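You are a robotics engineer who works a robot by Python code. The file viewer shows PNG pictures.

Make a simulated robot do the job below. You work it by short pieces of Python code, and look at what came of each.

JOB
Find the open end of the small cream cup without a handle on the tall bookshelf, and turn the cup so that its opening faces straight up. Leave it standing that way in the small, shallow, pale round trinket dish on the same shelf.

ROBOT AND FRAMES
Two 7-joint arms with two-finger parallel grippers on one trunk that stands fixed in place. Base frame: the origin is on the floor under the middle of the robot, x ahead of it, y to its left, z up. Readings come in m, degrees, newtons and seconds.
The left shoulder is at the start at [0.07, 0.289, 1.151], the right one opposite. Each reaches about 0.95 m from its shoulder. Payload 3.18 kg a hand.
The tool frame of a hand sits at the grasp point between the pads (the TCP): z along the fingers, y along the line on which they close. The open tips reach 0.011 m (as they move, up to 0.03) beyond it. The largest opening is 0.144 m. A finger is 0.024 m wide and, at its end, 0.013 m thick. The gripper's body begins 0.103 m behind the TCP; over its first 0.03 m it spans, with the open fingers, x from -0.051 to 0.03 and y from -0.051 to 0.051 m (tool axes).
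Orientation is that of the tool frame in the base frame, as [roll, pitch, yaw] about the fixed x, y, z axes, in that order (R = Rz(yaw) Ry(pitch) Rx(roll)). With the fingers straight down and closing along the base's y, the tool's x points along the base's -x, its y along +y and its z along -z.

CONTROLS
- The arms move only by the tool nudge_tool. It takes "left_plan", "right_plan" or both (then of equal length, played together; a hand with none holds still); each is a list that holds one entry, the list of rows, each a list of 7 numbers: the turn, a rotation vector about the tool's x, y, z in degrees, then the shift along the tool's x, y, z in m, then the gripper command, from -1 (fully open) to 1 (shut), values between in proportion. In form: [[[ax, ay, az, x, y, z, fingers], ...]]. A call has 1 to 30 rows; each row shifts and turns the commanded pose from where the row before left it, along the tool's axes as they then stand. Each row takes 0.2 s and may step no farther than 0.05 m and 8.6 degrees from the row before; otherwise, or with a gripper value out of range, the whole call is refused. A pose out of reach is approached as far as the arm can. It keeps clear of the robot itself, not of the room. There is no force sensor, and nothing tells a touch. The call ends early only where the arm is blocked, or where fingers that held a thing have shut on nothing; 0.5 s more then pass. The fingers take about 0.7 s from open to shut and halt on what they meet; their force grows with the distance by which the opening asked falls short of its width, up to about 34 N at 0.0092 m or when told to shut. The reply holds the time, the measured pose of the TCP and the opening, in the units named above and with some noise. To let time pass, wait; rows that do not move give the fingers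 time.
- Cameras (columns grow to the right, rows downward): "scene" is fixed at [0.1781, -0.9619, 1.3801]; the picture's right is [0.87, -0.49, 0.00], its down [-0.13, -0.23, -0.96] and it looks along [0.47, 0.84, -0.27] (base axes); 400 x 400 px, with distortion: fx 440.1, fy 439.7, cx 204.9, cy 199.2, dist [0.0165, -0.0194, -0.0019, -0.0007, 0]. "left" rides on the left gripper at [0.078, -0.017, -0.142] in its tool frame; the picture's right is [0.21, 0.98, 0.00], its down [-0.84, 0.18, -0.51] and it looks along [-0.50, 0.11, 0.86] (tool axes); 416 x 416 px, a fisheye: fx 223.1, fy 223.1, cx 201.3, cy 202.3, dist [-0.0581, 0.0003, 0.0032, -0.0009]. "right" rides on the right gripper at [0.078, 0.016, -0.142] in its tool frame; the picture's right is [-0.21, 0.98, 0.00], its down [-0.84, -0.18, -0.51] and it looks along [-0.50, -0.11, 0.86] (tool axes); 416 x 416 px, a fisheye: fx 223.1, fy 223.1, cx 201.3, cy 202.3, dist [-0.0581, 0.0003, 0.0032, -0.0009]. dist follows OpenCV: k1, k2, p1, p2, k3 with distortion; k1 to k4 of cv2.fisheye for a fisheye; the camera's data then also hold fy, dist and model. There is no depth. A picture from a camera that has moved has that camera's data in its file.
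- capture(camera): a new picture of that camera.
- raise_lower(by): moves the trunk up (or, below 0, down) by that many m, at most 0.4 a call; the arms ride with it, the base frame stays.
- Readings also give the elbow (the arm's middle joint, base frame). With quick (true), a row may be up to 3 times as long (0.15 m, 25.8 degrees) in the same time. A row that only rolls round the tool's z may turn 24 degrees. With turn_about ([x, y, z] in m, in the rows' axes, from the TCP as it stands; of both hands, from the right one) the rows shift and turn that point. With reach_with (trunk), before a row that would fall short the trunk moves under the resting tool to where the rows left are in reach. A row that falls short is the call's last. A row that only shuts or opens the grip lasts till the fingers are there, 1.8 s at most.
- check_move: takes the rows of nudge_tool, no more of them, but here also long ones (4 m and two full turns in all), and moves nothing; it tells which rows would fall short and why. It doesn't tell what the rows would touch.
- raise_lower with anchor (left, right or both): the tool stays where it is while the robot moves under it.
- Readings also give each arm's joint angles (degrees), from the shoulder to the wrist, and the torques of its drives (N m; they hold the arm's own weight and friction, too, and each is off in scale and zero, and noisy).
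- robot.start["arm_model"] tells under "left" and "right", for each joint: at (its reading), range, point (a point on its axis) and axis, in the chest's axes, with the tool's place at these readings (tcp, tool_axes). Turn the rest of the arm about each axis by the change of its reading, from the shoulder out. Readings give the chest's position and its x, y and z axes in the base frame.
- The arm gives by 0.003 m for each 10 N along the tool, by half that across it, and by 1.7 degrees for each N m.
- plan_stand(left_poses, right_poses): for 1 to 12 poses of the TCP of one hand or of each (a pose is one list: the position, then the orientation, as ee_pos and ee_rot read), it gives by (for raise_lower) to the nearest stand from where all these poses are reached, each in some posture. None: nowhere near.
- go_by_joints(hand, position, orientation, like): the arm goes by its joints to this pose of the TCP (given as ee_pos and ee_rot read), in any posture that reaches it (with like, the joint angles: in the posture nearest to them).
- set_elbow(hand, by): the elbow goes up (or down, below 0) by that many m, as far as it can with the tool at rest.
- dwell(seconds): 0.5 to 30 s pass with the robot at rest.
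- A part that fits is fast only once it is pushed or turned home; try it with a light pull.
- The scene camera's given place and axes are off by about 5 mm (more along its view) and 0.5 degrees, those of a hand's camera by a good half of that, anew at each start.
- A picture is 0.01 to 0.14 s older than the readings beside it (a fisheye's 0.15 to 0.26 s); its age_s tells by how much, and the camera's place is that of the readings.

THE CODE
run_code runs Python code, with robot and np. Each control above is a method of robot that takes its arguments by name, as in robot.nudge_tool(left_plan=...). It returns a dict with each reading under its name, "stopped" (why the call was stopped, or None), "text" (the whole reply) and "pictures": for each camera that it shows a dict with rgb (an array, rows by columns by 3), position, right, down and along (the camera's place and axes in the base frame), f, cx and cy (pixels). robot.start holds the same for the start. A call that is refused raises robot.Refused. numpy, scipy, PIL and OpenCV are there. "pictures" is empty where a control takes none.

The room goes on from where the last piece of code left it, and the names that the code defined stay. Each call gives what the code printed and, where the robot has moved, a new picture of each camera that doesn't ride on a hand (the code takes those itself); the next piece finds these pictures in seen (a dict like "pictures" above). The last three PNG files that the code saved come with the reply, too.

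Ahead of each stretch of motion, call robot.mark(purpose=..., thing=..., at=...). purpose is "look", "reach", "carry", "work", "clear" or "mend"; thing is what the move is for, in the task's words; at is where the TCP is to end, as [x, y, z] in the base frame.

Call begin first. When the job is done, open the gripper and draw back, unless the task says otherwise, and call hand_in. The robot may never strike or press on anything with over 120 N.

Request:
begin()

```text
The code runs in /workdir/runs/start0.
time: 0.0
left_ee_pos: [0.3404, -0.0439, 1.3139]
left_ee_rot: [-180.0, 0.0, -179.9]
left_gripper_width: 0.1439
left_joint angles: [148.7, 1.7, -84.8, 74.6, -89.1, 135.6, -147.0]
left_joint torques: [15.02, 6.78, 5.62, -5.96, -0.04, -0.04, -0.01]
left_elbow: [0.2863, 0.2659, 1.4442]
right_ee_pos: [0.3553, -0.4116, 1.3576]
right_ee_rot: [180.0, 0.1, 179.9]
right_gripper_width: 0.1436
right_joint angles: [8.9, 140.2, 30.8, 86.4, -100.5, 154.3, 137.6]
right_joint torques: [10.65, 6.72, 6.36, -5.31, -0.07, -0.04, 0.15]
right_elbow: [0.0796, -0.5109, 1.4415]
trunk travel left (down, up): [-0.233, 0.136]
chest position: [0.0501, -0.0007, 1.1535]
chest axes: [[0.9954, -0.0004, -0.0953], [0.0004, 1.0, 0.0], [0.0953, 0.0, 0.9954]]
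at 0 s; pictures: scene
```

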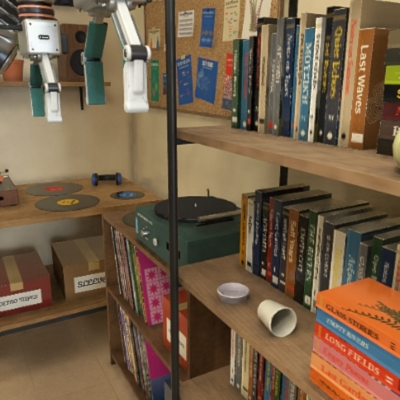

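```python
from PIL import Image
import cv2, json
print({k:(v if k!='pictures' else list(v)) for k,v in robot.start.items()})
def save(p,name,sc=2,crop=None):
    im=Image.fromarray(p['rgb'])
    if crop: im=im.crop(crop)
    im=im.resize((im.width*sc,im.height*sc),Image.BICUBIC); im.save(name)
P0={}
for c in ['scene','left','right']:
    r=robot.capture(camera=c); P0[c]=r['pictures'][c]
    print(c,{k:v for k,v in P0[c].items() if k!='rgb'})
    save(P0[c],c+'.png')
```

```text
{'stopped': None, 'text': 'time: 0.0\nleft_ee_pos: [0.3404, -0.0439, 1.3139]\nleft_ee_rot: [-180.0, 0.0, -179.9]\nleft_gripper_width: 0.1439\nleft_joint angles: [148.7, 1.7, -84.8, 74.6, -89.1, 135.6, -147.0]\nleft_joint torques: [15.02, 6.78, 5.62, -5.96, -0.04, -0.04, -0.01]\nleft_elbow: [0.2863, 0.2659, 1.4442]\nright_ee_pos: [0.3553, -0.4116, 1.3576]\nright_ee_rot: [180.0, 0.1, 179.9]\nright_gripper_width: 0.1436\nright_joint angles: [8.9, 140.2, 30.8, 86.4, -100.5, 154.3, 137.6]\nright_joint torques: [10.65, 6.72, 6.36, -5.31, -0.07, -0.04, 0.15]\nright_elbow: [0.0796, -0.5109, 1.4415]\ntrunk travel left (down, up): [-0.233, 0.136]\nchest position: [0.0501, -0.0007, 1.1535]\nchest axes: [[0.9954, -0.0004, -0.0953], [0.0004, 1.0, 0.0], [0.0953, 0.0, 0.9954]]', 'time': 0.0, 'left_ee_pos': [0.3404, -0.0439, 1.3139], 'left_ee_rot': [-180.0, 0.0, -179.9], 'left_gripper_width': 0.1439, 'left_joint angles': [148.7, 1.7, -84.8, 74.6, -89.1, 135.6, -147.0], 'left_joint torques': [15.02, 6.78, 5.62, -5.96, -0.04, -0.04, -0.01], 'left_elbow': [0.2863, 0.2659, 1.4442], 'right_ee_pos': [0.3553, -0.4116, 1.3576], 'right_ee_rot': [180.0, 0.1, 179.9], 'right_gripper_width': 0.1436, 'right_joint angles': [8.9, 140.2, 30.8, 86.4, -100.5, 154.3, 137.6], 'right_joint torques': [10.65, 6.72, 6.36, -5.31, -0.07,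 -0.04, 0.15], 'right_elbow': [0.0796, -0.5109, 1.4415], 'trunk travel left (down, up)': [-0.233, 0.136], 'chest position': [0.0501, -0.0007, 1.1535], 'chest axes': [[0.9954, -0.0004, -0.0953], [0.0004, 1.0, 0.0], [0.0953, 0.0, 0.9954]], 'pictures': ['scene', 'right', 'left'], 'arm_model': {'left': {'at': [148.68, 1.69, -84.83, 74.63, -89.05, 135.55, -147.02], 'range': [[-66.0, 170.0], [-23.0, 147.0], [-147.0, 147.0], [2.0, 144.0], [-164.0, 164.0], [-164.0, 164.0], [-172.0, 172.0]], 'point': [[0.02, 0.2156, 0.0], [0.02, 0.2886, 0.0], [0.0768, 0.2918, 0.0933], [0.2072, 0.2682, 0.3131], [0.2318, 0.1749, 0.37], [0.2497, -0.0426, 0.4376], [0.2549, -0.0427, 0.3828]], 'axis': [[0.0, -1.0, 0.0], [-0.8543, 0.0, 0.5198], [-0.5196, -0.0294, -0.8539], [0.8522, -0.09, -0.5154], [-0.0783, 0.9521, -0.2956], [0.4209, 0.728, 0.5412], [-0.0948, 0.0018, 0.9955]], 'slides': [False, False, False, False, False, False, False], 'tcp': [0.2735, -0.0431, 0.1877], 'tool_axes': [[-0.9955, -0.0013, -0.0948], [-0.0011, 1.0, -0.002], [0.0948, -0.0018, -0.9955]]}, 'right': {'at': [8.91, 140.15, 30.81, 86.38, -100.47, 154.31, 137.56], 'range': [[-66.0, 170.0], [-23.0, 147.0], [-147.0, 147.0], [2.0, 144.0], [-164.0, 164.0], [-164.0, 164.0], [-172.0, 172.0]], 'point': [[0.02, -0.2156, 0.0], [0.02, -0.2886, 0.0], [0.007, -0.3586, 0.0828], [0.0017, -0.5095, 0.2904], [0.0812, -0.4925, 0.3674], [0.2614, -0.412, 0.4826], [0.2667, -0.412, 0.4278]], 'axis': [[0.0, -1.0, 0.0], [-0.9879, 0.0, -0.1549], [-0.1189, -0.6407, 0.7585], [-0.5912, 0.6594, 0.4643], [0.7886, 0.352, 0.5042], [0.6314, 0.6379, -0.4409], [0.0965, 0.0007, -0.9953]], 'slides': [False, False, False, False, False, False, False], 'tcp': [0.2856, -0.4119, 0.2327], 'tool_axes': [[-0.9953, 0.0025, -0.0965], [0.0024, 1.0, 0.0009], [0.0965, 0.0007, -0.9953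]]}}}
scene {'position': array([ 0.1781, -0.9619,  1.3801]), 'right': array([ 0.871 , -0.4913,  0.    ]), 'down': array([-0.1325, -0.2349, -0.9629]), 'along': array([ 0.4731,  0.8387, -0.2697]), 'f': 440.1, 'cx': 204.9, 'cy': 199.2, 'fy': 439.7, 'dist': array([ 0.0165, -0.0194, -0.0019, -0.0007,  0.    ]), 'model': 'radial', 'age_s': 0.1}
left {'position': array([ 0.2633, -0.0601,  1.4538]), 'right': array([-0.2097,  0.9778, -0.0031]), 'down': array([0.8429, 0.1824, 0.5063]), 'along': array([ 0.4957,  0.1036, -0.8623]), 'f': 223.1, 'cx': 201.3, 'cy': 202.3, 'fy': 223.1, 'dist': array([-0.0581,  0.0003,  0.0032, -0.0009]), 'model': 'fisheye', 'age_s': 0.178}
right {'position': array([ 0.2767, -0.394 ,  1.5011]), 'right': array([2.106e-01, 9.776e-01, 9.000e-04]), 'down': array([ 0.8426, -0.1819,  0.5068]), 'along': array([ 0.4955, -0.1059, -0.862 ]), 'f': 223.1, 'cx': 201.3, 'cy': 202.3, 'fy': 223.1, 'dist': array([-0.0581,  0.0003,  0.0032, -0.0009]), 'model': 'fisheye', 'age_s': 0.223}
at 0 s; pictures: scene.png, left.png, right.png
```

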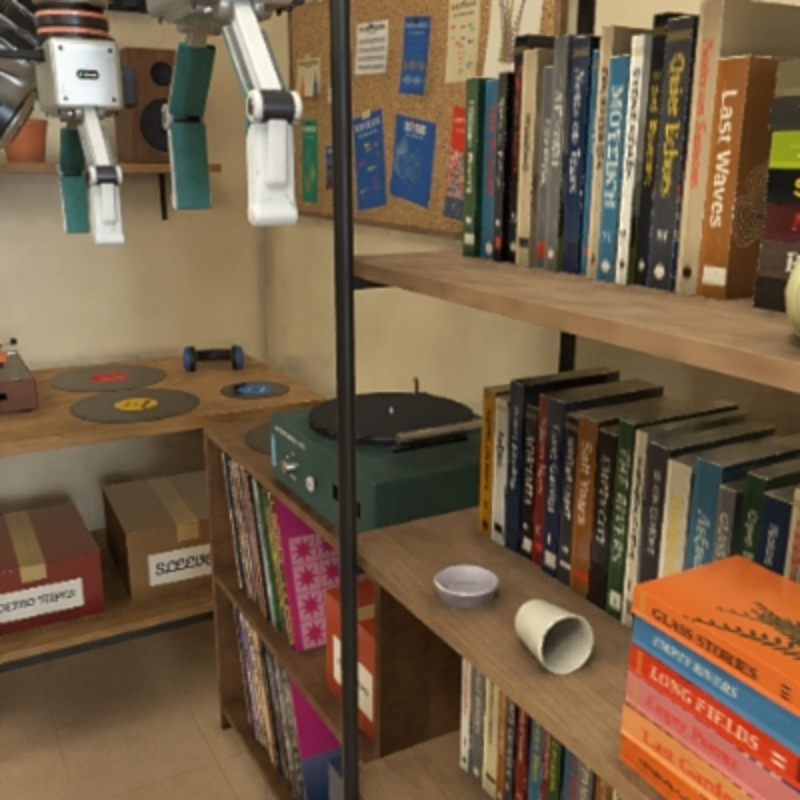

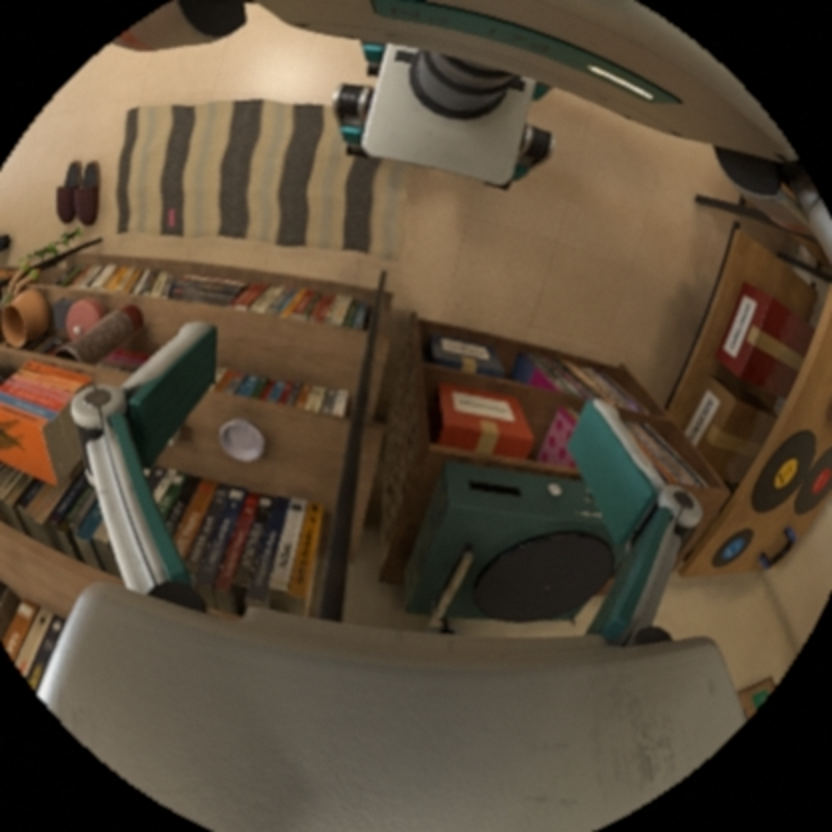

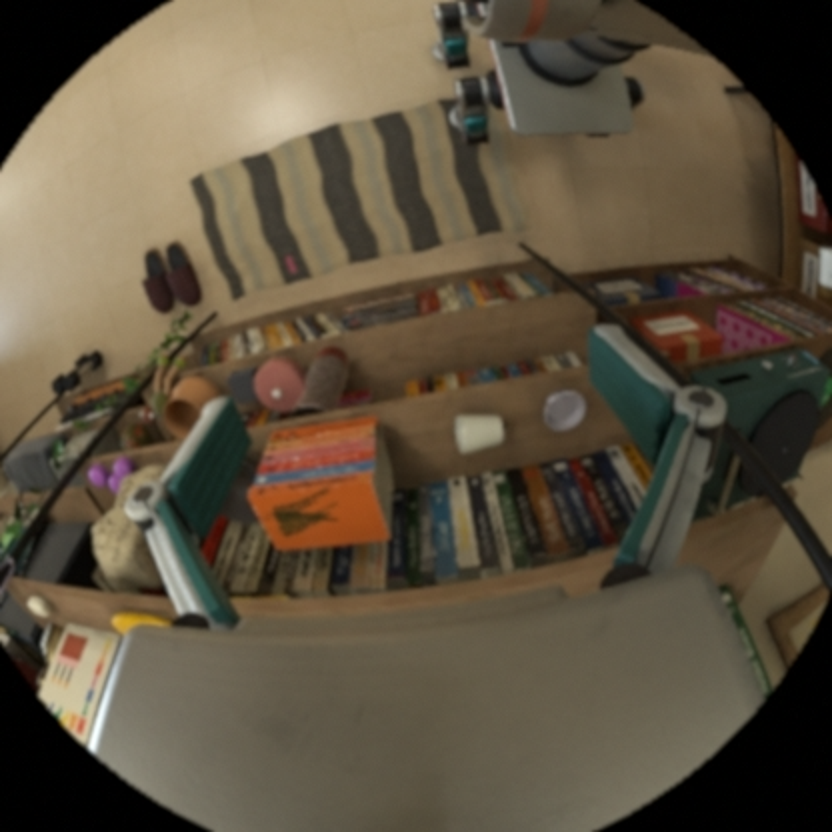

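```python
def avgcap(c,n=8):
    ps=[robot.capture(camera=c)['pictures'][c] for i in range(n)]
    p=dict(ps[-1]); p['rgb']=np.mean([q['rgb'].astype(float) for q in ps],0).round().astype(np.uint8)
    for k in ['position','right','down','along']: p[k]=np.mean([q[k] for q in ps],0)
    return p
A0={c:avgcap(c,5) for c in ['scene','left','right']}
from PIL import ImageDraw
def zoom(p,name,crop,sc=8,pts=None,lines=None,step=10):
    x0,y0,x1,y1=crop
    im=Image.fromarray(p['rgb']).crop(crop).resize(((x1-x0)*sc,(y1-y0)*sc),Image.BICUBIC)
    d=ImageDraw.Draw(im)
    f=lambda u,v:((u-x0+.5)*sc,(v-y0+.5)*sc)
    for u in range((x0//step+1)*step,x1,step):
        X=f(u,0)[0]; d.line([(X,0),(X,8)],fill='yellow'); d.text((X+2,8),str(u),fill='yellow')
    for v in range((y0//step+1)*step,y1,step):
        Y=f(0,v)[1]; d.line([(0,Y),(8,Y)],fill='yellow'); d.text((10,Y-4),str(v),fill='yellow')
    if pts is not None:
        for u,v in pts:
            X,Y=f(u,v); d.ellipse([X-1.5,Y-1.5,X+1.5,Y+1.5],fill='red')
    if lines is not None:
        for L in lines: d.line([f(u,v) for u,v in L],fill='cyan')
    im.save(name)
zoom(A0['scene'],'a.png',(200,265,320,355))
zoom(A0['right'],'b.png',(205,170,315,250))
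zoom(A0['left'],'c.png',(70,175,180,260))
print(robot.capture(camera='scene')['time'])
```

```text
Traceback (most recent call last):
  File "code2", line 27, in <module>
    print(robot.capture(camera='scene')['time'])
          ~~~~~~~~~~~~~~~~~~~~~~~~~~~~~^^^^^^^^
KeyError: 'time'
at 0 s; pictures: a.png, b.png, c.png
```

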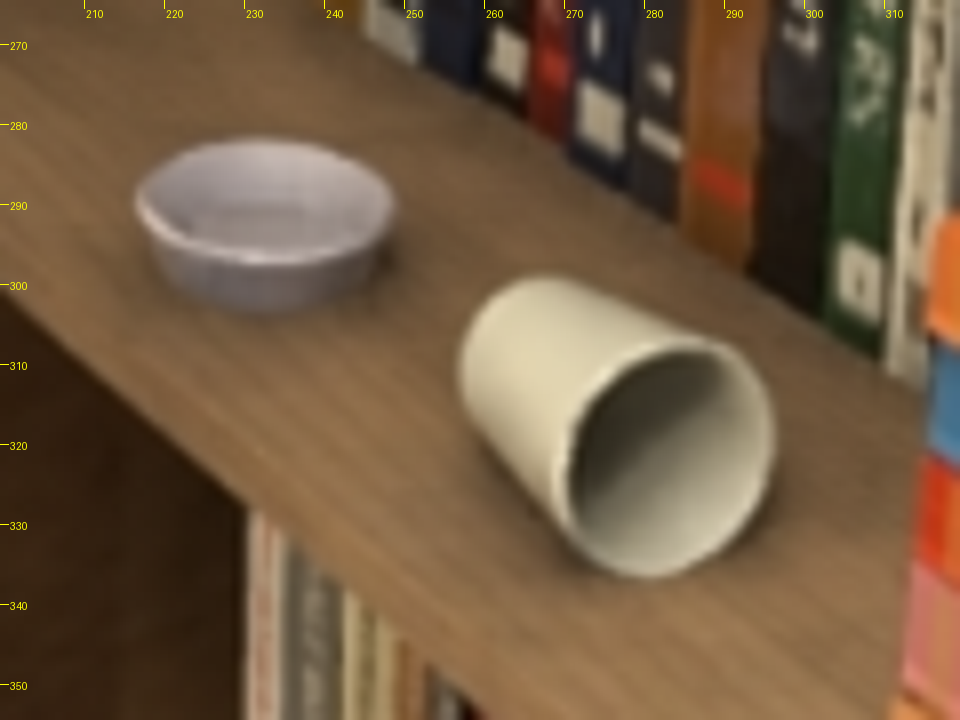

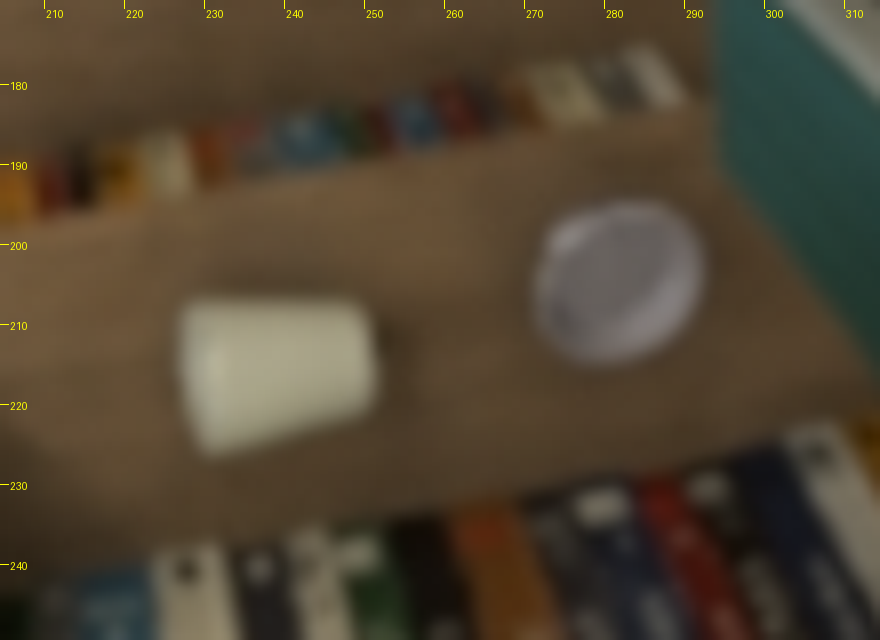

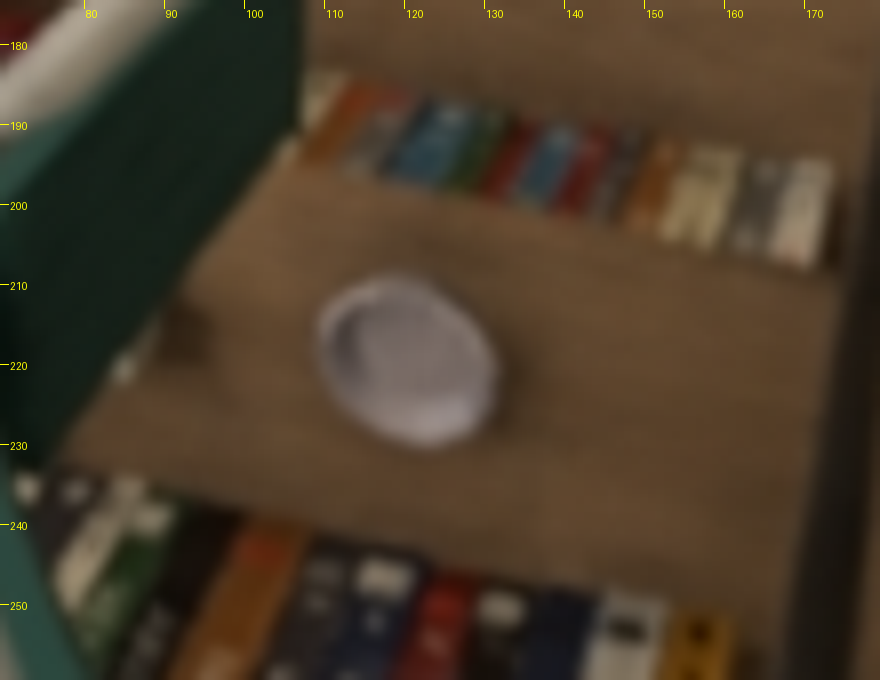

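```python
from scipy.spatial.transform import Rotation as Rot
from scipy.optimize import least_squares
np.set_printoptions(precision=4,suppress=True,linewidth=150)
def KK(p): return np.array([[p['f'],0,p['cx']],[0,p['fy'],p['cy']],[0,0,1.]])
def RR(p):
    M=np.array([p['right'],p['down'],p['along']]).T
    U,S,V=np.linalg.svd(M); return U@V
def rays(p,uv):
    uv=np.array(uv,float).reshape(-1,1,2)
    n=(cv2.fisheye.undistortPoints(uv,KK(p),np.array(p['dist'],float)) if p['model']=='fisheye' else cv2.undistortPoints(uv,KK(p),np.array(p['dist'],float))).reshape(-1,2)
    d=np.c_[n,np.ones(len(n))]@RR(p).T
    return d/np.linalg.norm(d,axis=1,keepdims=True)
def proj(p,X):
    X=(np.array(X,float).reshape(-1,3)-p['position'])@RR(p)
    if p['model']=='fisheye':
        r=np.hypot(X[:,0],X[:,1]); th=np.arctan2(r,X[:,2]); k=p['dist']
        td=th*(1+k[0]*th**2+k[1]*th**4+k[2]*th**6+k[3]*th**8)
        return np.c_[p['f']*td*X[:,0]/r+p['cx'],p['fy']*td*X[:,1]/r+p['cy']]
    return cv2.projectPoints(X,np.zeros(3),np.zeros(3),KK(p),np.array(p['dist'],float))[0].reshape(-1,2)
def tri(obs):
    A=np.zeros((3,3));b=np.zeros(3)
    for p,uv in obs:
        d=rays(p,uv)[0];M=np.eye(3)-np.outer(d,d);A+=M;b+=M@p['position']
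    X=np.linalg.solve(A,b)
    return X,[ (proj(p,X)[0]-uv).round(1).tolist() for p,uv in obs]
def onplane(p,uv,val,ax=2):
    d=rays(p,uv);t=(val-p['position'][ax])/d[:,ax]
    return p['position']+d*t[:,None]
S,L,R_=A0['scene'],A0['left'],A0['right']
print('dish',tri([(S,(232.7,289.7)),(R_,(282,205)),(L,(120.3,219.8))]))
print('dish',tri([(R_,(282,205)),(L,(120.3,219.8))]))
print('mouth',tri([(S,(282.6,321.4)),(R_,(229.5,216.8))]))
print('bottom',tri([(S,(267,310.5)),(R_,(249.5,214.3))]))
zoom(S,'a.png',(160,100,400,400),4,step=20)
zoom(R_,'b.png',(110,150,400,320),4,step=20)
zoom(L,'c.png',(0,120,240,330),4,step=20)
```

```text
dish (array([ 0.67  , -0.2206,  0.9285]), [[1.1, -2.5], [-1.1, 0.4], [1.3, -1.8]])
dish (array([ 0.663 , -0.2203,  0.9427]), [[0.3, 0.8], [0.0, -0.9]])
mouth (array([ 0.6717, -0.3891,  0.9322]), [[0.6, -0.4], [0.0, -0.4]])
bottom (array([ 0.685 , -0.3243,  0.9194]), [[0.7, -0.5], [0.0, -0.5]])
at 0 s; pictures: a.png, b.png, c.png
```

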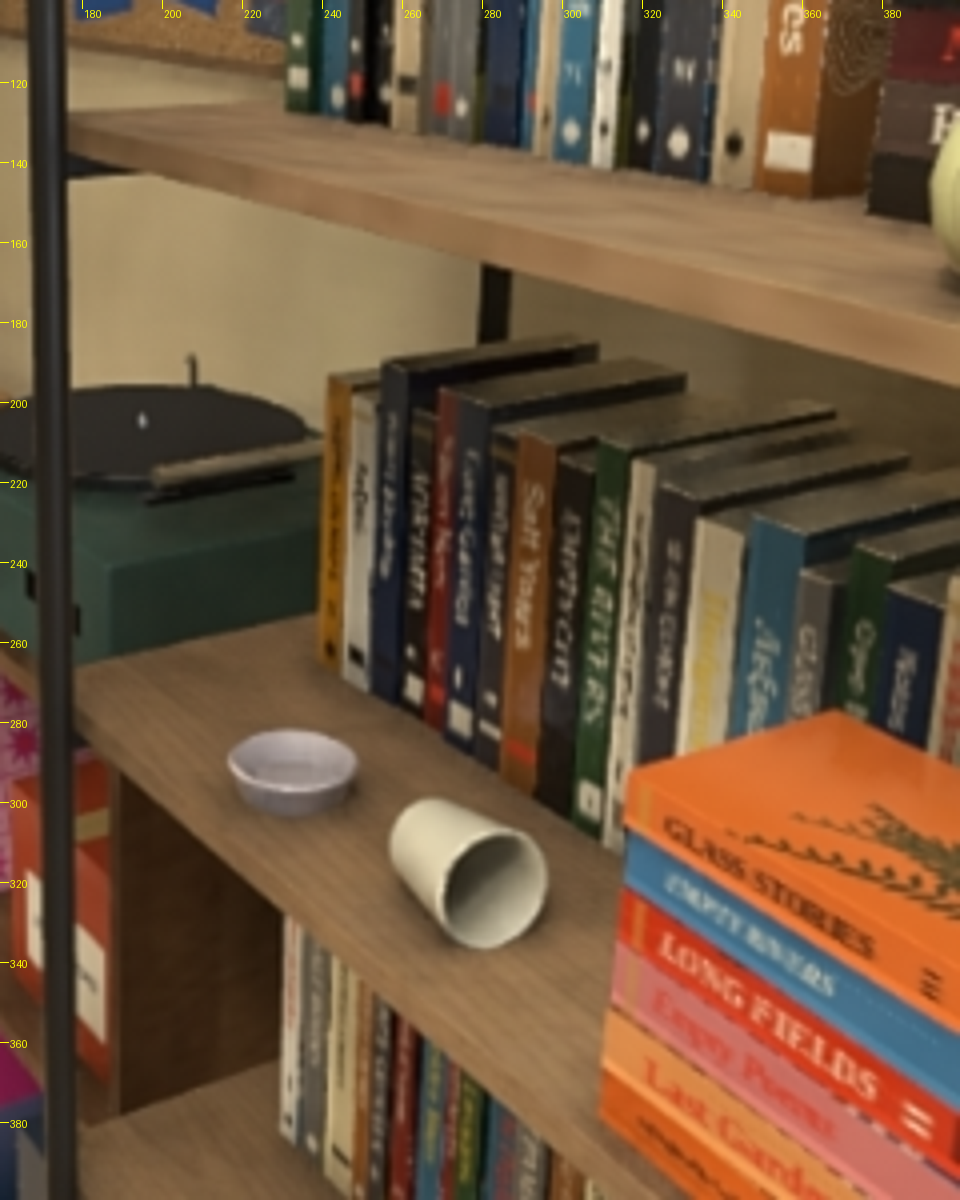

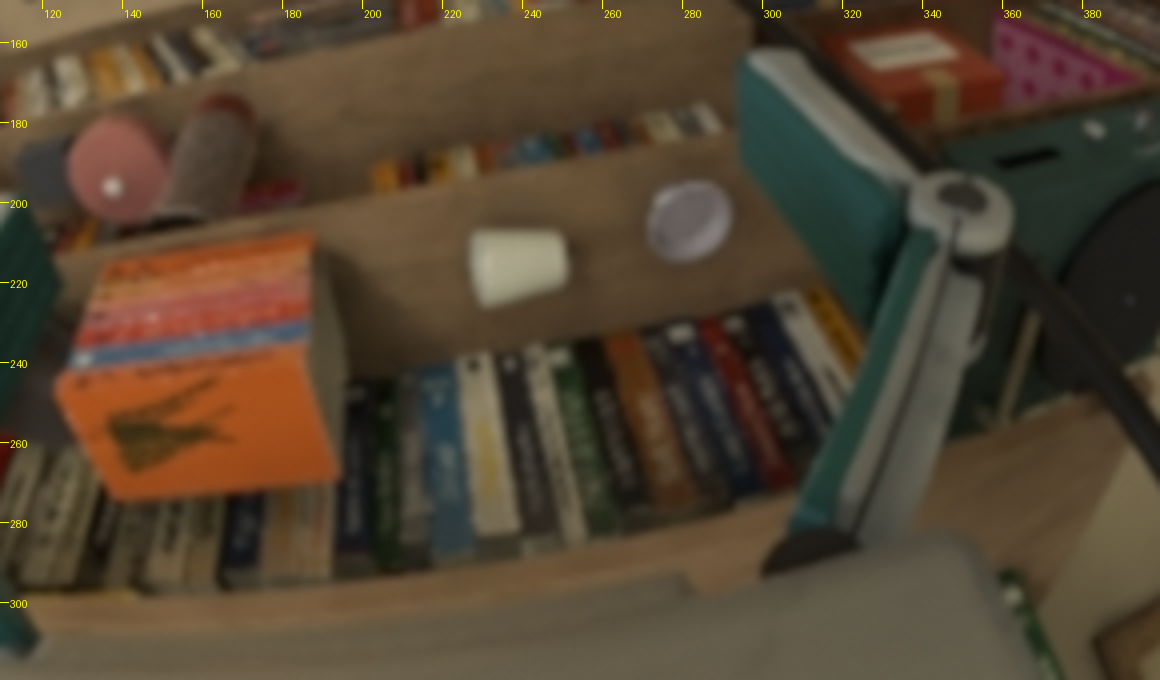

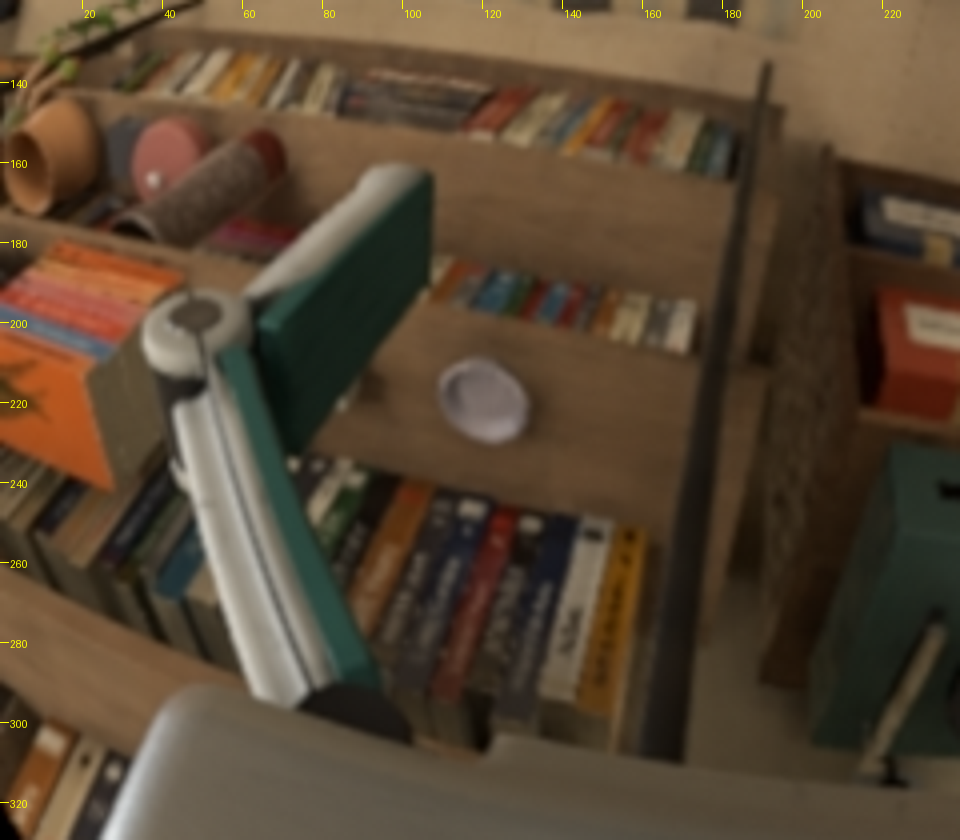

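```python
print('stack top front left',tri([(S,(316.5,292.5)),(R_,(186,236.5)),(L,(21,212.5))]))
print('stack top back left',tri([(S,(368,277)),(R_,(194.5,269.5)),(L,(27.5,241.5))]))
print('stack bot front left',tri([(S,(309.5,377.5)),(R_,(188,207.5)),(L,(45,187.5))]))
print('yellow book bottom',tri([(S,(239,265.5)),(R_,(314.5,220.5)),(L,(161.5,252))]))
print('yellow book top',tri([(S,(241.5,193)),(L,(152,297.5))]))
print('brown book bottom left',tri([(S,(284.5,293)),(R_,(268.5,231.5)),(L,(108.5,240))]))
for z in (0.895,0.905,0.915):
    print(z)
    print('edge S',onplane(S,[(179,269),(225,310),(300,375)],z))
    print('edge R',onplane(R_,[(210,197),(250,190),(288,183)],z))
    print('edge L',onplane(L,[(110,195),(140,201.5),(170,208)],z))
    print('books S',onplane(S,[(260,276),(310,311)],z),'R',onplane(R_,[(220,239.5),(300,225)],z),'L',onplane(L,[(100,238.5),(150,249.5)],z))
print('upper shelf front, S', onplane(S,[(180,131),(399,182),(180,138),(399,196)],0.61,0))
print('post S',onplane(S,[(172,130),(174,270)],0.61,0),'L',onplane(L,[(178,210),(166,300)],0.61,0))
print('upper shelf R',onplane(R_,[(200,296),(300,276),(370,250),(200,304)],0.61,0))
```

```text
stack top front left (array([ 0.625 , -0.5131,  1.0635]), [[-1.3, -1.7], [-1.7, 2.3], [1.5, -1.7]])
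stack top back left (array([ 0.7367, -0.5178,  1.0692]), [[0.9, -4.0], [-1.8, -0.2], [1.5, -1.1]])
stack bot front left (array([ 0.6237, -0.5158,  0.9151]), [[0.1, -2.6], [-1.7, 0.5], [1.3, -0.8]])
yellow book bottom (array([ 0.781 , -0.0827,  0.91  ]), [[1.6, -2.7], [-0.6, 0.7], [1.2, -2.7]])
yellow book top (array([ 0.7801, -0.0864,  1.1051]), [[1.3, -2.1], [0.5, -2.0]])
brown book bottom left (array([ 0.7772, -0.2684,  0.9155]), [[0.9, -2.8], [-1.4, 0.3], [1.4, -1.5]])
0.895
edge S [[ 0.6382 -0.0089  0.895 ]
 [ 0.632  -0.2453  0.895 ]
 [ 0.6288 -0.4888  0.895 ]]
edge R [[ 0.6122 -0.438   0.895 ]
 [ 0.6137 -0.3109  0.895 ]
 [ 0.6137 -0.1829  0.895 ]]
edge L [[ 0.6182 -0.2711  0.895 ]
 [ 0.6205 -0.1727  0.895 ]
 [ 0.6234 -0.0799  0.895 ]]
books S [[ 0.7972 -0.1466  0.895 ]
 [ 0.7883 -0.3383  0.895 ]] R [[ 0.7888 -0.4359  0.895 ]
 [ 0.7964 -0.1341  0.895 ]] L [[ 0.8087 -0.3167  0.895 ]
 [ 0.808  -0.1273  0.895 ]]
0.905
edge S [[ 0.6287 -0.0285  0.905 ]
 [ 0.6226 -0.2601  0.905 ]
 [ 0.6195 -0.4985  0.905 ]]
edge R [[ 0.6066 -0.4373  0.905 ]
 [ 0.6082 -0.3123  0.905 ]
 [ 0.6081 -0.1864  0.905 ]]
edge L [[ 0.6118 -0.2674  0.905 ]
 [ 0.6141 -0.1707  0.905 ]
 [ 0.617  -0.0795  0.905 ]]
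books S [[ 0.7845 -0.1634  0.905 ]
 [ 0.7757 -0.3511  0.905 ]] R [[ 0.7804 -0.4352  0.905 ]
 [ 0.7878 -0.1384  0.905 ]] L [[ 0.7989 -0.3121  0.905 ]
 [ 0.7983 -0.1261  0.905 ]]
0.915
edge S [[ 0.6192 -0.0481  0.915 ]
 [ 0.6133 -0.2749  0.915 ]
 [ 0.6102 -0.5083  0.915 ]]
edge R [[ 0.6011 -0.4366  0.915 ]
 [ 0.6026 -0.3137  0.915 ]
 [ 0.6026 -0.1899  0.915 ]]
edge L [[ 0.6055 -0.2636  0.915 ]
 [ 0.6078 -0.1687  0.915 ]
 [ 0.6105 -0.0791  0.915 ]]
books S [[ 0.7717 -0.1802  0.915 ]
 [ 0.7631 -0.364   0.915 ]] R [[ 0.7719 -0.4345  0.915 ]
 [ 0.7793 -0.1427  0.915 ]] L [[ 0.7891 -0.3075  0.915 ]
 [ 0.7885 -0.1249  0.915 ]]
upper shelf front, S [[ 0.61   -0.0845  1.2629]
 [ 0.61   -0.6454  1.2636]
 [ 0.61   -0.0839  1.2474]
 [ 0.61   -0.6476  1.2476]]
post S [[ 0.61   -0.0432  1.2609]
 [ 0.61   -0.0383  0.9104]] L [[ 0.61   -0.0555  0.9184]
 [ 0.61   -0.0521  1.2246]]
upper shelf R [[ 0.61   -0.468   1.26  ]
 [ 0.61   -0.2783  1.2581]
 [ 0.61   -0.0999  1.2519]
 [ 0.61   -0.468   1.2785]]
at 0 s; pictures: none, as the robot has not moved
```

```python
from scipy.ndimage import map_coordinates, gaussian_filter
from scipy.spatial import ConvexHull
def unit(v): v=np.array(v,float); return v/np.linalg.norm(v)
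def circ(c,ax,r,n=120):
    ax=unit(ax); u=unit(np.cross(ax,[1,0.01,0.02])); v=np.cross(ax,u); t=np.linspace(0,2*np.pi,n,endpoint=False)
    return np.array(c)+r*(np.cos(t)[:,None]*u+np.sin(t)[:,None]*v)
def hull2(uv): h=ConvexHull(uv); return uv[h.vertices],h.equations
def sd(eq,pts): return (pts@eq[:,:2].T+eq[:,2]).max(1)
def blob_edge(p,seed,box,thr=None,fn=None,sc=6):
    x0,y0,x1,y1=box
    im=p['rgb'][y0:y1,x0:x1].astype(np.float32)
    g=im[...,2] if fn is None else fn(im)
    g=cv2.resize(g,None,fx=sc,fy=sc,interpolation=cv2.INTER_CUBIC)
    m=(g>thr).astype(np.uint8); n,lab=cv2.connectedComponents(m)
    l=lab[int((seed[1]-y0+.5)*sc),int((seed[0]-x0+.5)*sc)]
    cs,_=cv2.findContours((lab==l).astype(np.uint8),cv2.RETR_EXTERNAL,cv2.CHAIN_APPROX_NONE)
    c=max(cs,key=len)[:,0,:].astype(float)
    return (c+.5)/sc-.5+[x0,y0]
def refine(p,poly,n=48,w=2.5,ch=(0,0,1.)):
    poly=np.array(poly); cl=np.r_[poly,poly[:1]]; s=np.r_[0,np.cumsum(np.linalg.norm(np.diff(cl,axis=0),axis=1))]
    f=lambda t:np.c_[np.interp(t%s[-1],s,cl[:,0]),np.interp(t%s[-1],s,cl[:,1])]
    t=np.linspace(0,s[-1],n,endpoint=False); q=f(t); T=f(t+1)-f(t-1); N=np.c_[T[:,1],-T[:,0]]; N/=np.linalg.norm(N,axis=1,keepdims=True)
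    N*=np.sign(((q-q.mean(0))*N).sum(1))[:,None]
    g=p['rgb'].astype(float)@np.array(ch); o=np.arange(-w,w+.01,.1); out=[]
    from scipy.ndimage import spline_filter
    g=spline_filter(g)
    for a,b in zip(q,N):
        P=a+o[:,None]*b
        v=map_coordinates(g,(P-.6*b)[:,::-1].T,prefilter=False)-map_coordinates(g,(P+.6*b)[:,::-1].T,prefilter=False)
        out.append(P[np.argmax(v)])
    return np.array(out)
ratio=lambda im:im[...,2]/(im[...,0]+1)
E={}
E['cS']=refine(S,hull2(blob_edge(S,(266,310),(250,293,301,340),100))[0],w=1.5)
E['cR']=refine(R_,hull2(blob_edge(R_,(238,215),(220,200,258,232),80))[0],w=1.5)
E['dS']=refine(S,hull2(blob_edge(S,(233,290),(210,277,255,308),0.78,ratio))[0],w=1.)
E['dR']=refine(R_,hull2(blob_edge(R_,(282,205),(266,191,294,219),0.78,ratio))[0],w=1.)
E['dL']=refine(L,hull2(blob_edge(L,(120,220),(104,204,137,235),0.72,ratio))[0],w=1.)
def cup_pose(x,y,yaw,zs,rb,rt,h):
    al=np.arctan2(rt-rb,h); ax=np.array([np.cos(yaw)*np.cos(al),np.sin(yaw)*np.cos(al),np.sin(al)])
    return np.array([x,y,zs+rb*np.cos(al)]),ax
def cone(b,ax,rb,rt,h): return np.r_[circ(b,ax,rb),circ(np.array(b)+np.array(ax)*h,ax,rt)]
def pert(p,e):
    q=dict(p); M=RR(p); q['position']=p['position']+M@e[:3]; M=M@Rot.from_rotvec(e[3:6]).as_matrix()
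    q['right'],q['down'],q['along']=M.T; return q
sigS=np.r_[.004,.004,.008,np.radians([.4]*3)]; sigH=np.r_[.002,.002,.004,np.radians([.22]*3)]
def res(v):
    zs,x,y,yaw,rb,rt,h,dx,dy,db,dt,dh=v[:12]
    cams={'S':pert(S,v[12:18]),'R':pert(R_,v[18:24]),'L':pert(L,v[24:30])}
    b,ax=cup_pose(x,y,yaw,zs,rb,rt,h); C=cone(b,ax,rb,rt,h); D=cone([dx,dy,zs],[0,0,1],db,dt,dh)
    r=[sd(hull2(proj(cams[k[1]],C if k[0]=='c' else D))[1],e)/0.8 for k,e in E.items()]
    return np.concatenate(r+[v[12:18]/sigS,v[18:24]/sigH,v[24:30]/sigH])
v0=np.r_[.91,.68,-.324,np.radians(-97),.0215,.0275,.066,.668,-.22,.028,.036,.018,np.zeros(18)]
f0=least_squares(res,v0,x_scale=0.003,loss='soft_l1'); v=f0.x
print(v[:12],np.degrees(v[3])); print(v[12:].reshape(3,6)); print(np.sqrt(np.diag(np.linalg.inv(f0.jac.T@f0.jac)))[:12],f0.cost)
zs,x,y,yaw,rb,rt,h,dx,dy,db,dt,dh=v[:12]
cb,cax=cup_pose(x,y,yaw,zs,rb,rt,h); print(cb,cax)
cl=lambda a:np.r_[a,a[:1]]
for nm,p,e,ks,crop in [('a',S,v[12:18],['cS','dS'],(200,265,320,355)),('b',R_,v[18:24],['cR','dR'],(205,170,315,250))]:
    q=pert(p,e); zoom(p,nm+'.png',crop,pts=np.concatenate([E[k] for k in ks]),lines=[cl(proj(q,c)) for c in [circ(cb,cax,rb),circ(cb+cax*h,cax,rt),circ([dx,dy,zs],[0,0,1],db),circ([dx,dy,zs+dh],[0,0,1],dt)]])
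zoom(S,'c.png',(0,0,170,130),6)
```

```text
[ 0.9187  0.6757 -0.3278 -1.7258  0.0215  0.0293  0.0634  0.6629 -0.221   0.019   0.0362  0.0237] -98.88391012071612
[[-0.001  -0.0006 -0.0034  0.0158 -0.      0.0049]
 [ 0.0004  0.0011 -0.     -0.0025  0.0005 -0.0006]
 [-0.     -0.001   0.0012  0.0034  0.0004  0.001 ]]
[0.0062 0.005  0.0026 0.0169 0.0005 0.0005 0.0012 0.0051 0.0025 0.0018 0.0004 0.0015] 18.44245789714782
[ 0.6757 -0.3278  0.94  ] [-0.1533 -0.9807  0.1214]
at 0 s; pictures: a.png, b.png, c.png
```

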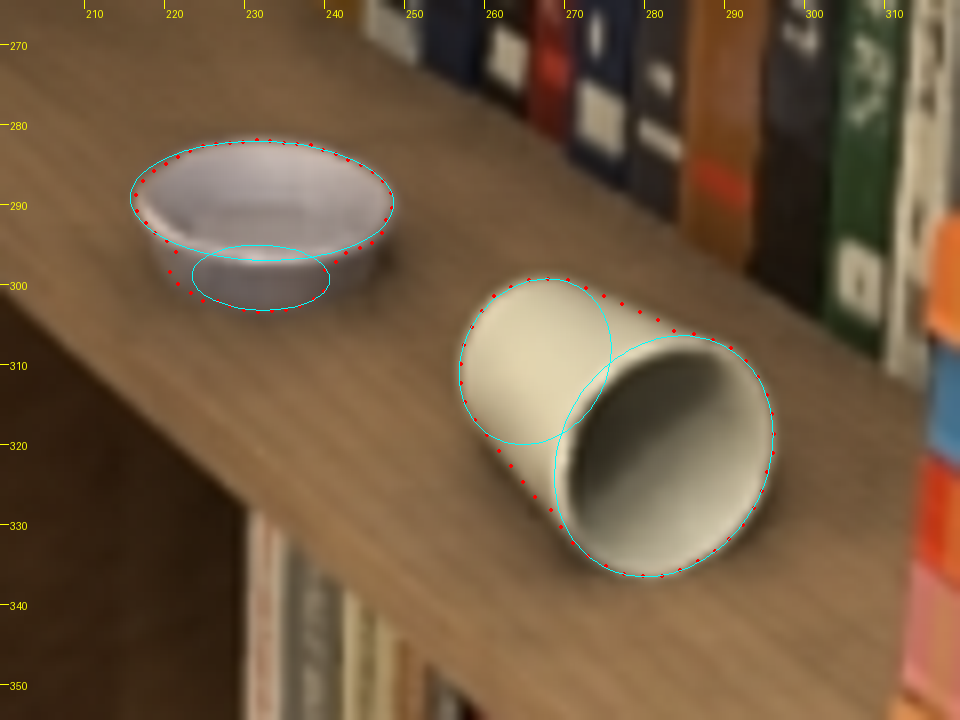

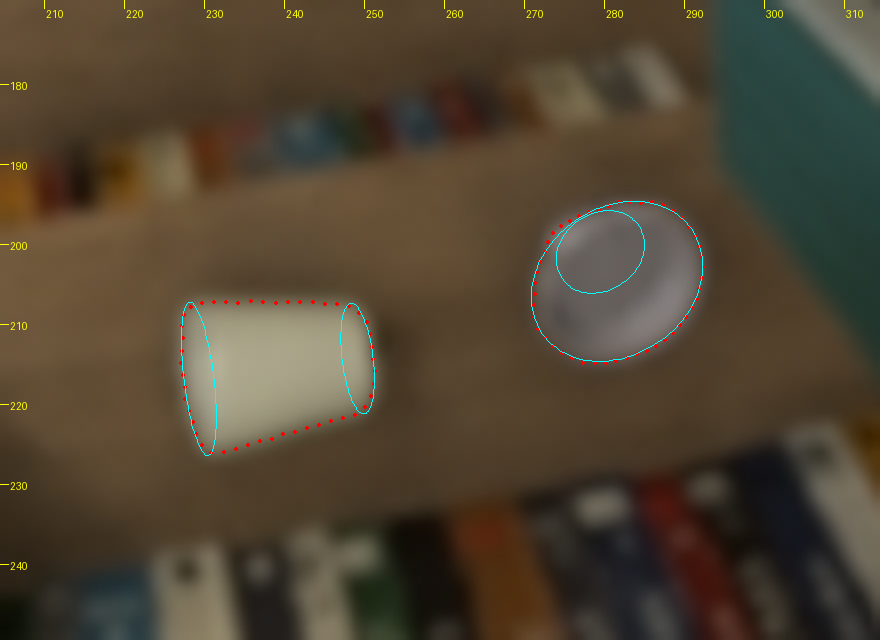

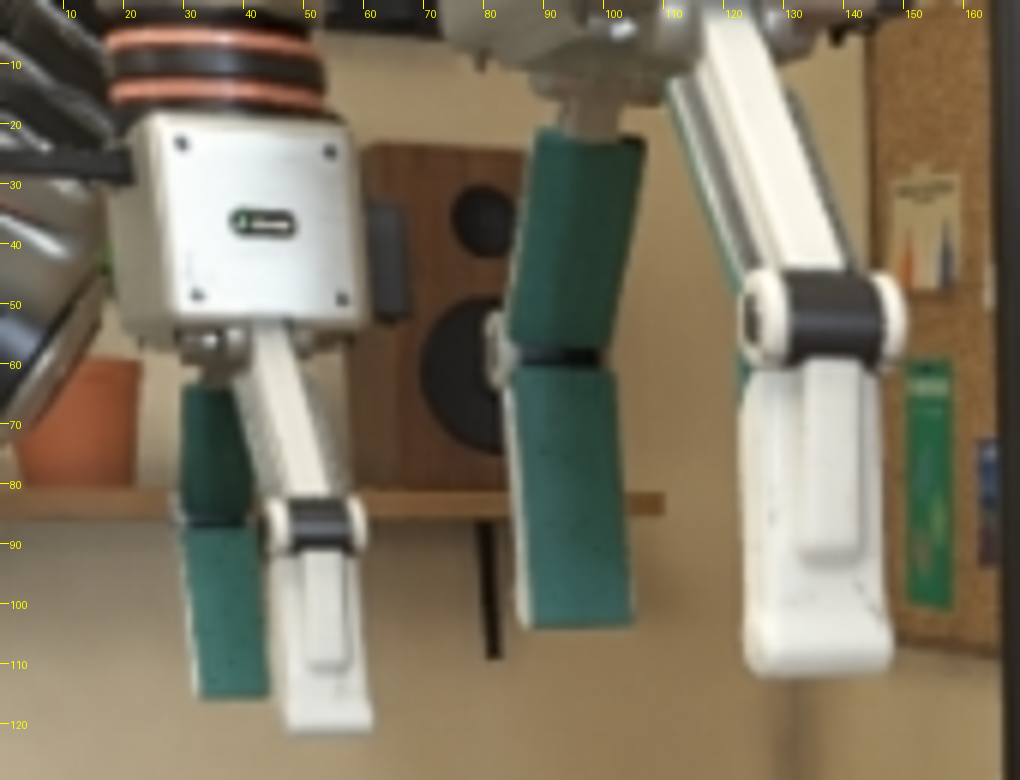

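```python
AM=robot.start['arm_model']['right']; st=robot.start
at=np.array(AM['at']); rng=np.array(AM['range']); PT=np.array(AM['point']); AX=np.array([unit(a) for a in AM['axis']])
print(np.array(AM['tool_axes']))
def fk(q,s=None,dz=0):
    s=s or st; C=np.array(s['chest axes']).T; c=np.array(s['chest position'])+[0,0,dz]
    Rm=C.copy(); t=c.copy(); pts=[];axs=[]
    for i in range(7):
        pts.append(Rm@PT[i]+t); axs.append(Rm@AX[i])
        Ri=Rot.from_rotvec(AX[i]*np.radians(q[i]-at[i])).as_matrix()
        t=t+Rm@(PT[i]-Ri@PT[i]); Rm=Rm@Ri
    return Rm@np.array(AM['tcp'])+t, Rm@np.array(AM['tool_axes']).T, np.array(pts),np.array(axs)
def pose(s): return np.array(s['right_ee_pos']),Rot.from_euler('xyz',s['right_ee_rot'],degrees=True).as_matrix()
def eul(M): return Rot.from_matrix(M).as_euler('xyz',degrees=True)
q0=np.array(st['right_joint angles']); print(fk(q0)[:3])
def ik(q,p,M,s=None,dz=0,it=30,ns=0.0):
    q=np.array(q,float)
    for k in range(it):
        P,Rm,pts,axs=fk(q,s,dz); e=np.r_[p-P,0.3*Rot.from_matrix(M@Rm.T).as_rotvec()]
        if np.linalg.norm(e)<1e-5 and k>0: break
        J=np.r_[np.cross(axs,P-pts).T,0.3*axs.T]; Ji=J.T@np.linalg.inv(J@J.T+1e-4*np.eye(6))
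        dq=Ji@e
        if k==0 and ns: dq+= (np.eye(7)-Ji@J)@(-ns*((q-rng.mean(1))/(np.ptp(rng,axis=1)/2))**3)
        q=np.clip(q+np.degrees(dq),rng[:,0]+1,rng[:,1]-1)
    return q,np.linalg.norm(e)
def grasp_R(cax,tilt,b,sgn=1):
    # tilt: roll about the cup's axis (hand toward the robot); b: lean toward the mouth, relative to the cup
    a=unit(cax); dn=unit(np.array([0,0,-1.])+a*a[2]); fw=unit(np.cross(a,dn)); fw*=np.sign(fw[0])
    t,b=np.radians([tilt,b]); d0=np.cos(t)*dn+np.sin(t)*fw
    z=np.cos(b)*d0-np.sin(b)*a; x=sgn*(-np.cos(b)*a-np.sin(b)*d0)
    return np.array([x,np.cross(z,x),z]).T
def slerp(A,B,t): return A@Rot.from_rotvec(Rot.from_matrix(A.T@B).as_rotvec()*t).as_matrix()
def place_R(b,yaw,sgn=1):
    a=np.array([0,0,1.]); y=np.radians(yaw); d0=np.array([np.cos(y),np.sin(y),0]); b=np.radians(b)
    z=np.cos(b)*d0-np.sin(b)*a; x=sgn*(-np.cos(b)*a-np.sin(b)*d0)
    return np.array([x,np.cross(z,x),z]).T
p0,M0=pose(st)
for sgn in (1,-1):
  for ns in (0,0.15):
    Mg=grasp_R(cax,18,20,sgn); pg=cb+cax*0.036-Mg[:,2]*0.02
    Mp=place_R(20,10,sgn); pp=np.array([dx,dy,zs+0.04])-Mp[:,2]*0.02
    W=[(p0,M0),(pg+[-0.1,-0.01,0.07],Mg),(pg,Mg),(pp+[-.02,0,0.04],Mp),(pp,Mp)]
    q=q0.copy(); print('sgn',sgn,'ns',ns,Mg[:,2])
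    for (a,A),(b,B) in zip(W,W[1:]):
        em=0
        for t in np.linspace(0,1,16)[1:]:
            q,e=ik(q,a+(b-a)*t,slerp(A,B,t),ns=ns); em=max(e,em)
        pts=fk(q)[2]; print(q.round(0),round(em,4),'elb',pts[3].round(3),'j5',pts[4].round(3),'w',pts[5].round(3))
```

```text
[[-0.9953  0.0025 -0.0965]
 [ 0.0024  1.      0.0009]
 [ 0.0965  0.0007 -0.9953]]
(array([ 0.3565, -0.4127,  1.3579]), array([[-0.9999,  0.0037,  0.001 ],
       [ 0.0037,  1.    , -0.0009],
       [-0.001 , -0.0009, -0.9999]]), array([[ 0.0699, -0.2163,  1.1516],
       [ 0.0699, -0.2893,  1.1516],
       [ 0.0648, -0.3592,  1.2353],
       [ 0.0793, -0.51  ,  1.4426],
       [ 0.1658, -0.4929,  1.5116],
       [ 0.3563, -0.4124,  1.6089],
       [ 0.3563, -0.4125,  1.5539]]))
sgn 1 ns 0 [ 0.3226  0.1834 -0.9286]
[ -65.  118.  146.  131. -163.  163.  171.] 0.5579 elb [ 0.235 -0.604  1.238] j5 [ 0.234 -0.535  1.327] w [ 0.2   -0.357  1.466]
[ -65.  128.  146.  112. -163.  157.  171.] 0.7429 elb [ 0.288 -0.563  1.256] j5 [ 0.296 -0.515  1.357] w [ 0.273 -0.373  1.535]
[ -65.  118.   90.  143. -163.   84.  171.] 0.7149 elb [ 0.259 -0.595  1.219] j5 [ 0.303 -0.493  1.234] w [ 0.336 -0.267  1.245]
[ -65.  119.   86.  141. -163.   78.  171.] 0.4051 elb [ 0.26  -0.594  1.217] j5 [ 0.31  -0.494  1.229] w [ 0.352 -0.27   1.234]
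sgn 1 ns 0.15 [ 0.3226  0.1834 -0.9286]
[ -65.  123.  136.  102. -163.  163.  171.] 0.5547 elb [ 0.268 -0.581  1.246] j5 [ 0.306 -0.546  1.345] w [ 0.349 -0.42   1.531]
[ -65.  128.  146.  112. -163.  157.  171.] 0.7429 elb [ 0.288 -0.563  1.256] j5 [ 0.296 -0.515  1.357] w [ 0.273 -0.373  1.535]
[ -65.  118.   90.  143. -163.   84.  171.] 0.7149 elb [ 0.259 -0.595  1.219] j5 [ 0.303 -0.493  1.234] w [ 0.336 -0.267  1.245]
[ -65.  119.   86.  141. -163.   78.  171.] 0.4051 elb [ 0.26  -0.594  1.217] j5 [ 0.31  -0.494  1.229] w [ 0.352 -0.27   1.234]
sgn -1 ns 0 [ 0.3226  0.1834 -0.9286]
[-36. 115.  49. 111. -97.  78. 112.] 0.0 elb [ 0.201 -0.609  1.27 ] j5 [ 0.304 -0.565  1.276] w [ 0.483 -0.423  1.266]
[-53. 128.  52.  93. -90.  65. 109.] 0.0 elb [ 0.287 -0.562  1.26 ] j5 [ 0.394 -0.531  1.246] w [ 0.583 -0.413  1.196]
[ -39.  146.   25.  142. -163.   79.  120.] 0.2522 elb [ 0.305 -0.482  1.354] j5 [ 0.342 -0.413  1.274] w [ 0.355 -0.263  1.102]
[ -45.  146.   25.  140. -163.   84.  124.] 0.3162 elb [ 0.327 -0.482  1.325] j5 [ 0.358 -0.415  1.241] w [ 0.359 -0.267  1.067]
sgn -1 ns 0.15 [ 0.3226  0.1834 -0.9286]
[-27. 120.  36. 111. -89.  70. 112.] 0.0 elb [ 0.196 -0.597  1.304] j5 [ 0.3   -0.556  1.3  ] w [ 0.483 -0.423  1.266]
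[-43. 135.  35.  93. -75.  54. 108.] 0.0 elb [ 0.289 -0.536  1.308] j5 [ 0.395 -0.511  1.282] w [ 0.583 -0.413  1.196]
[ -39.  146.   25.  142. -163.   79.  120.] 0.2522 elb [ 0.305 -0.482  1.354] j5 [ 0.342 -0.413  1.274] w [ 0.355 -0.263  1.102]
[ -45.  146.   25.  140. -163.   84.  124.] 0.3162 elb [ 0.327 -0.482  1.325] j5 [ 0.358 -0.415  1.241] w [ 0.359 -0.267  1.067]
at 0 s; pictures: none, as the robot has not moved
```

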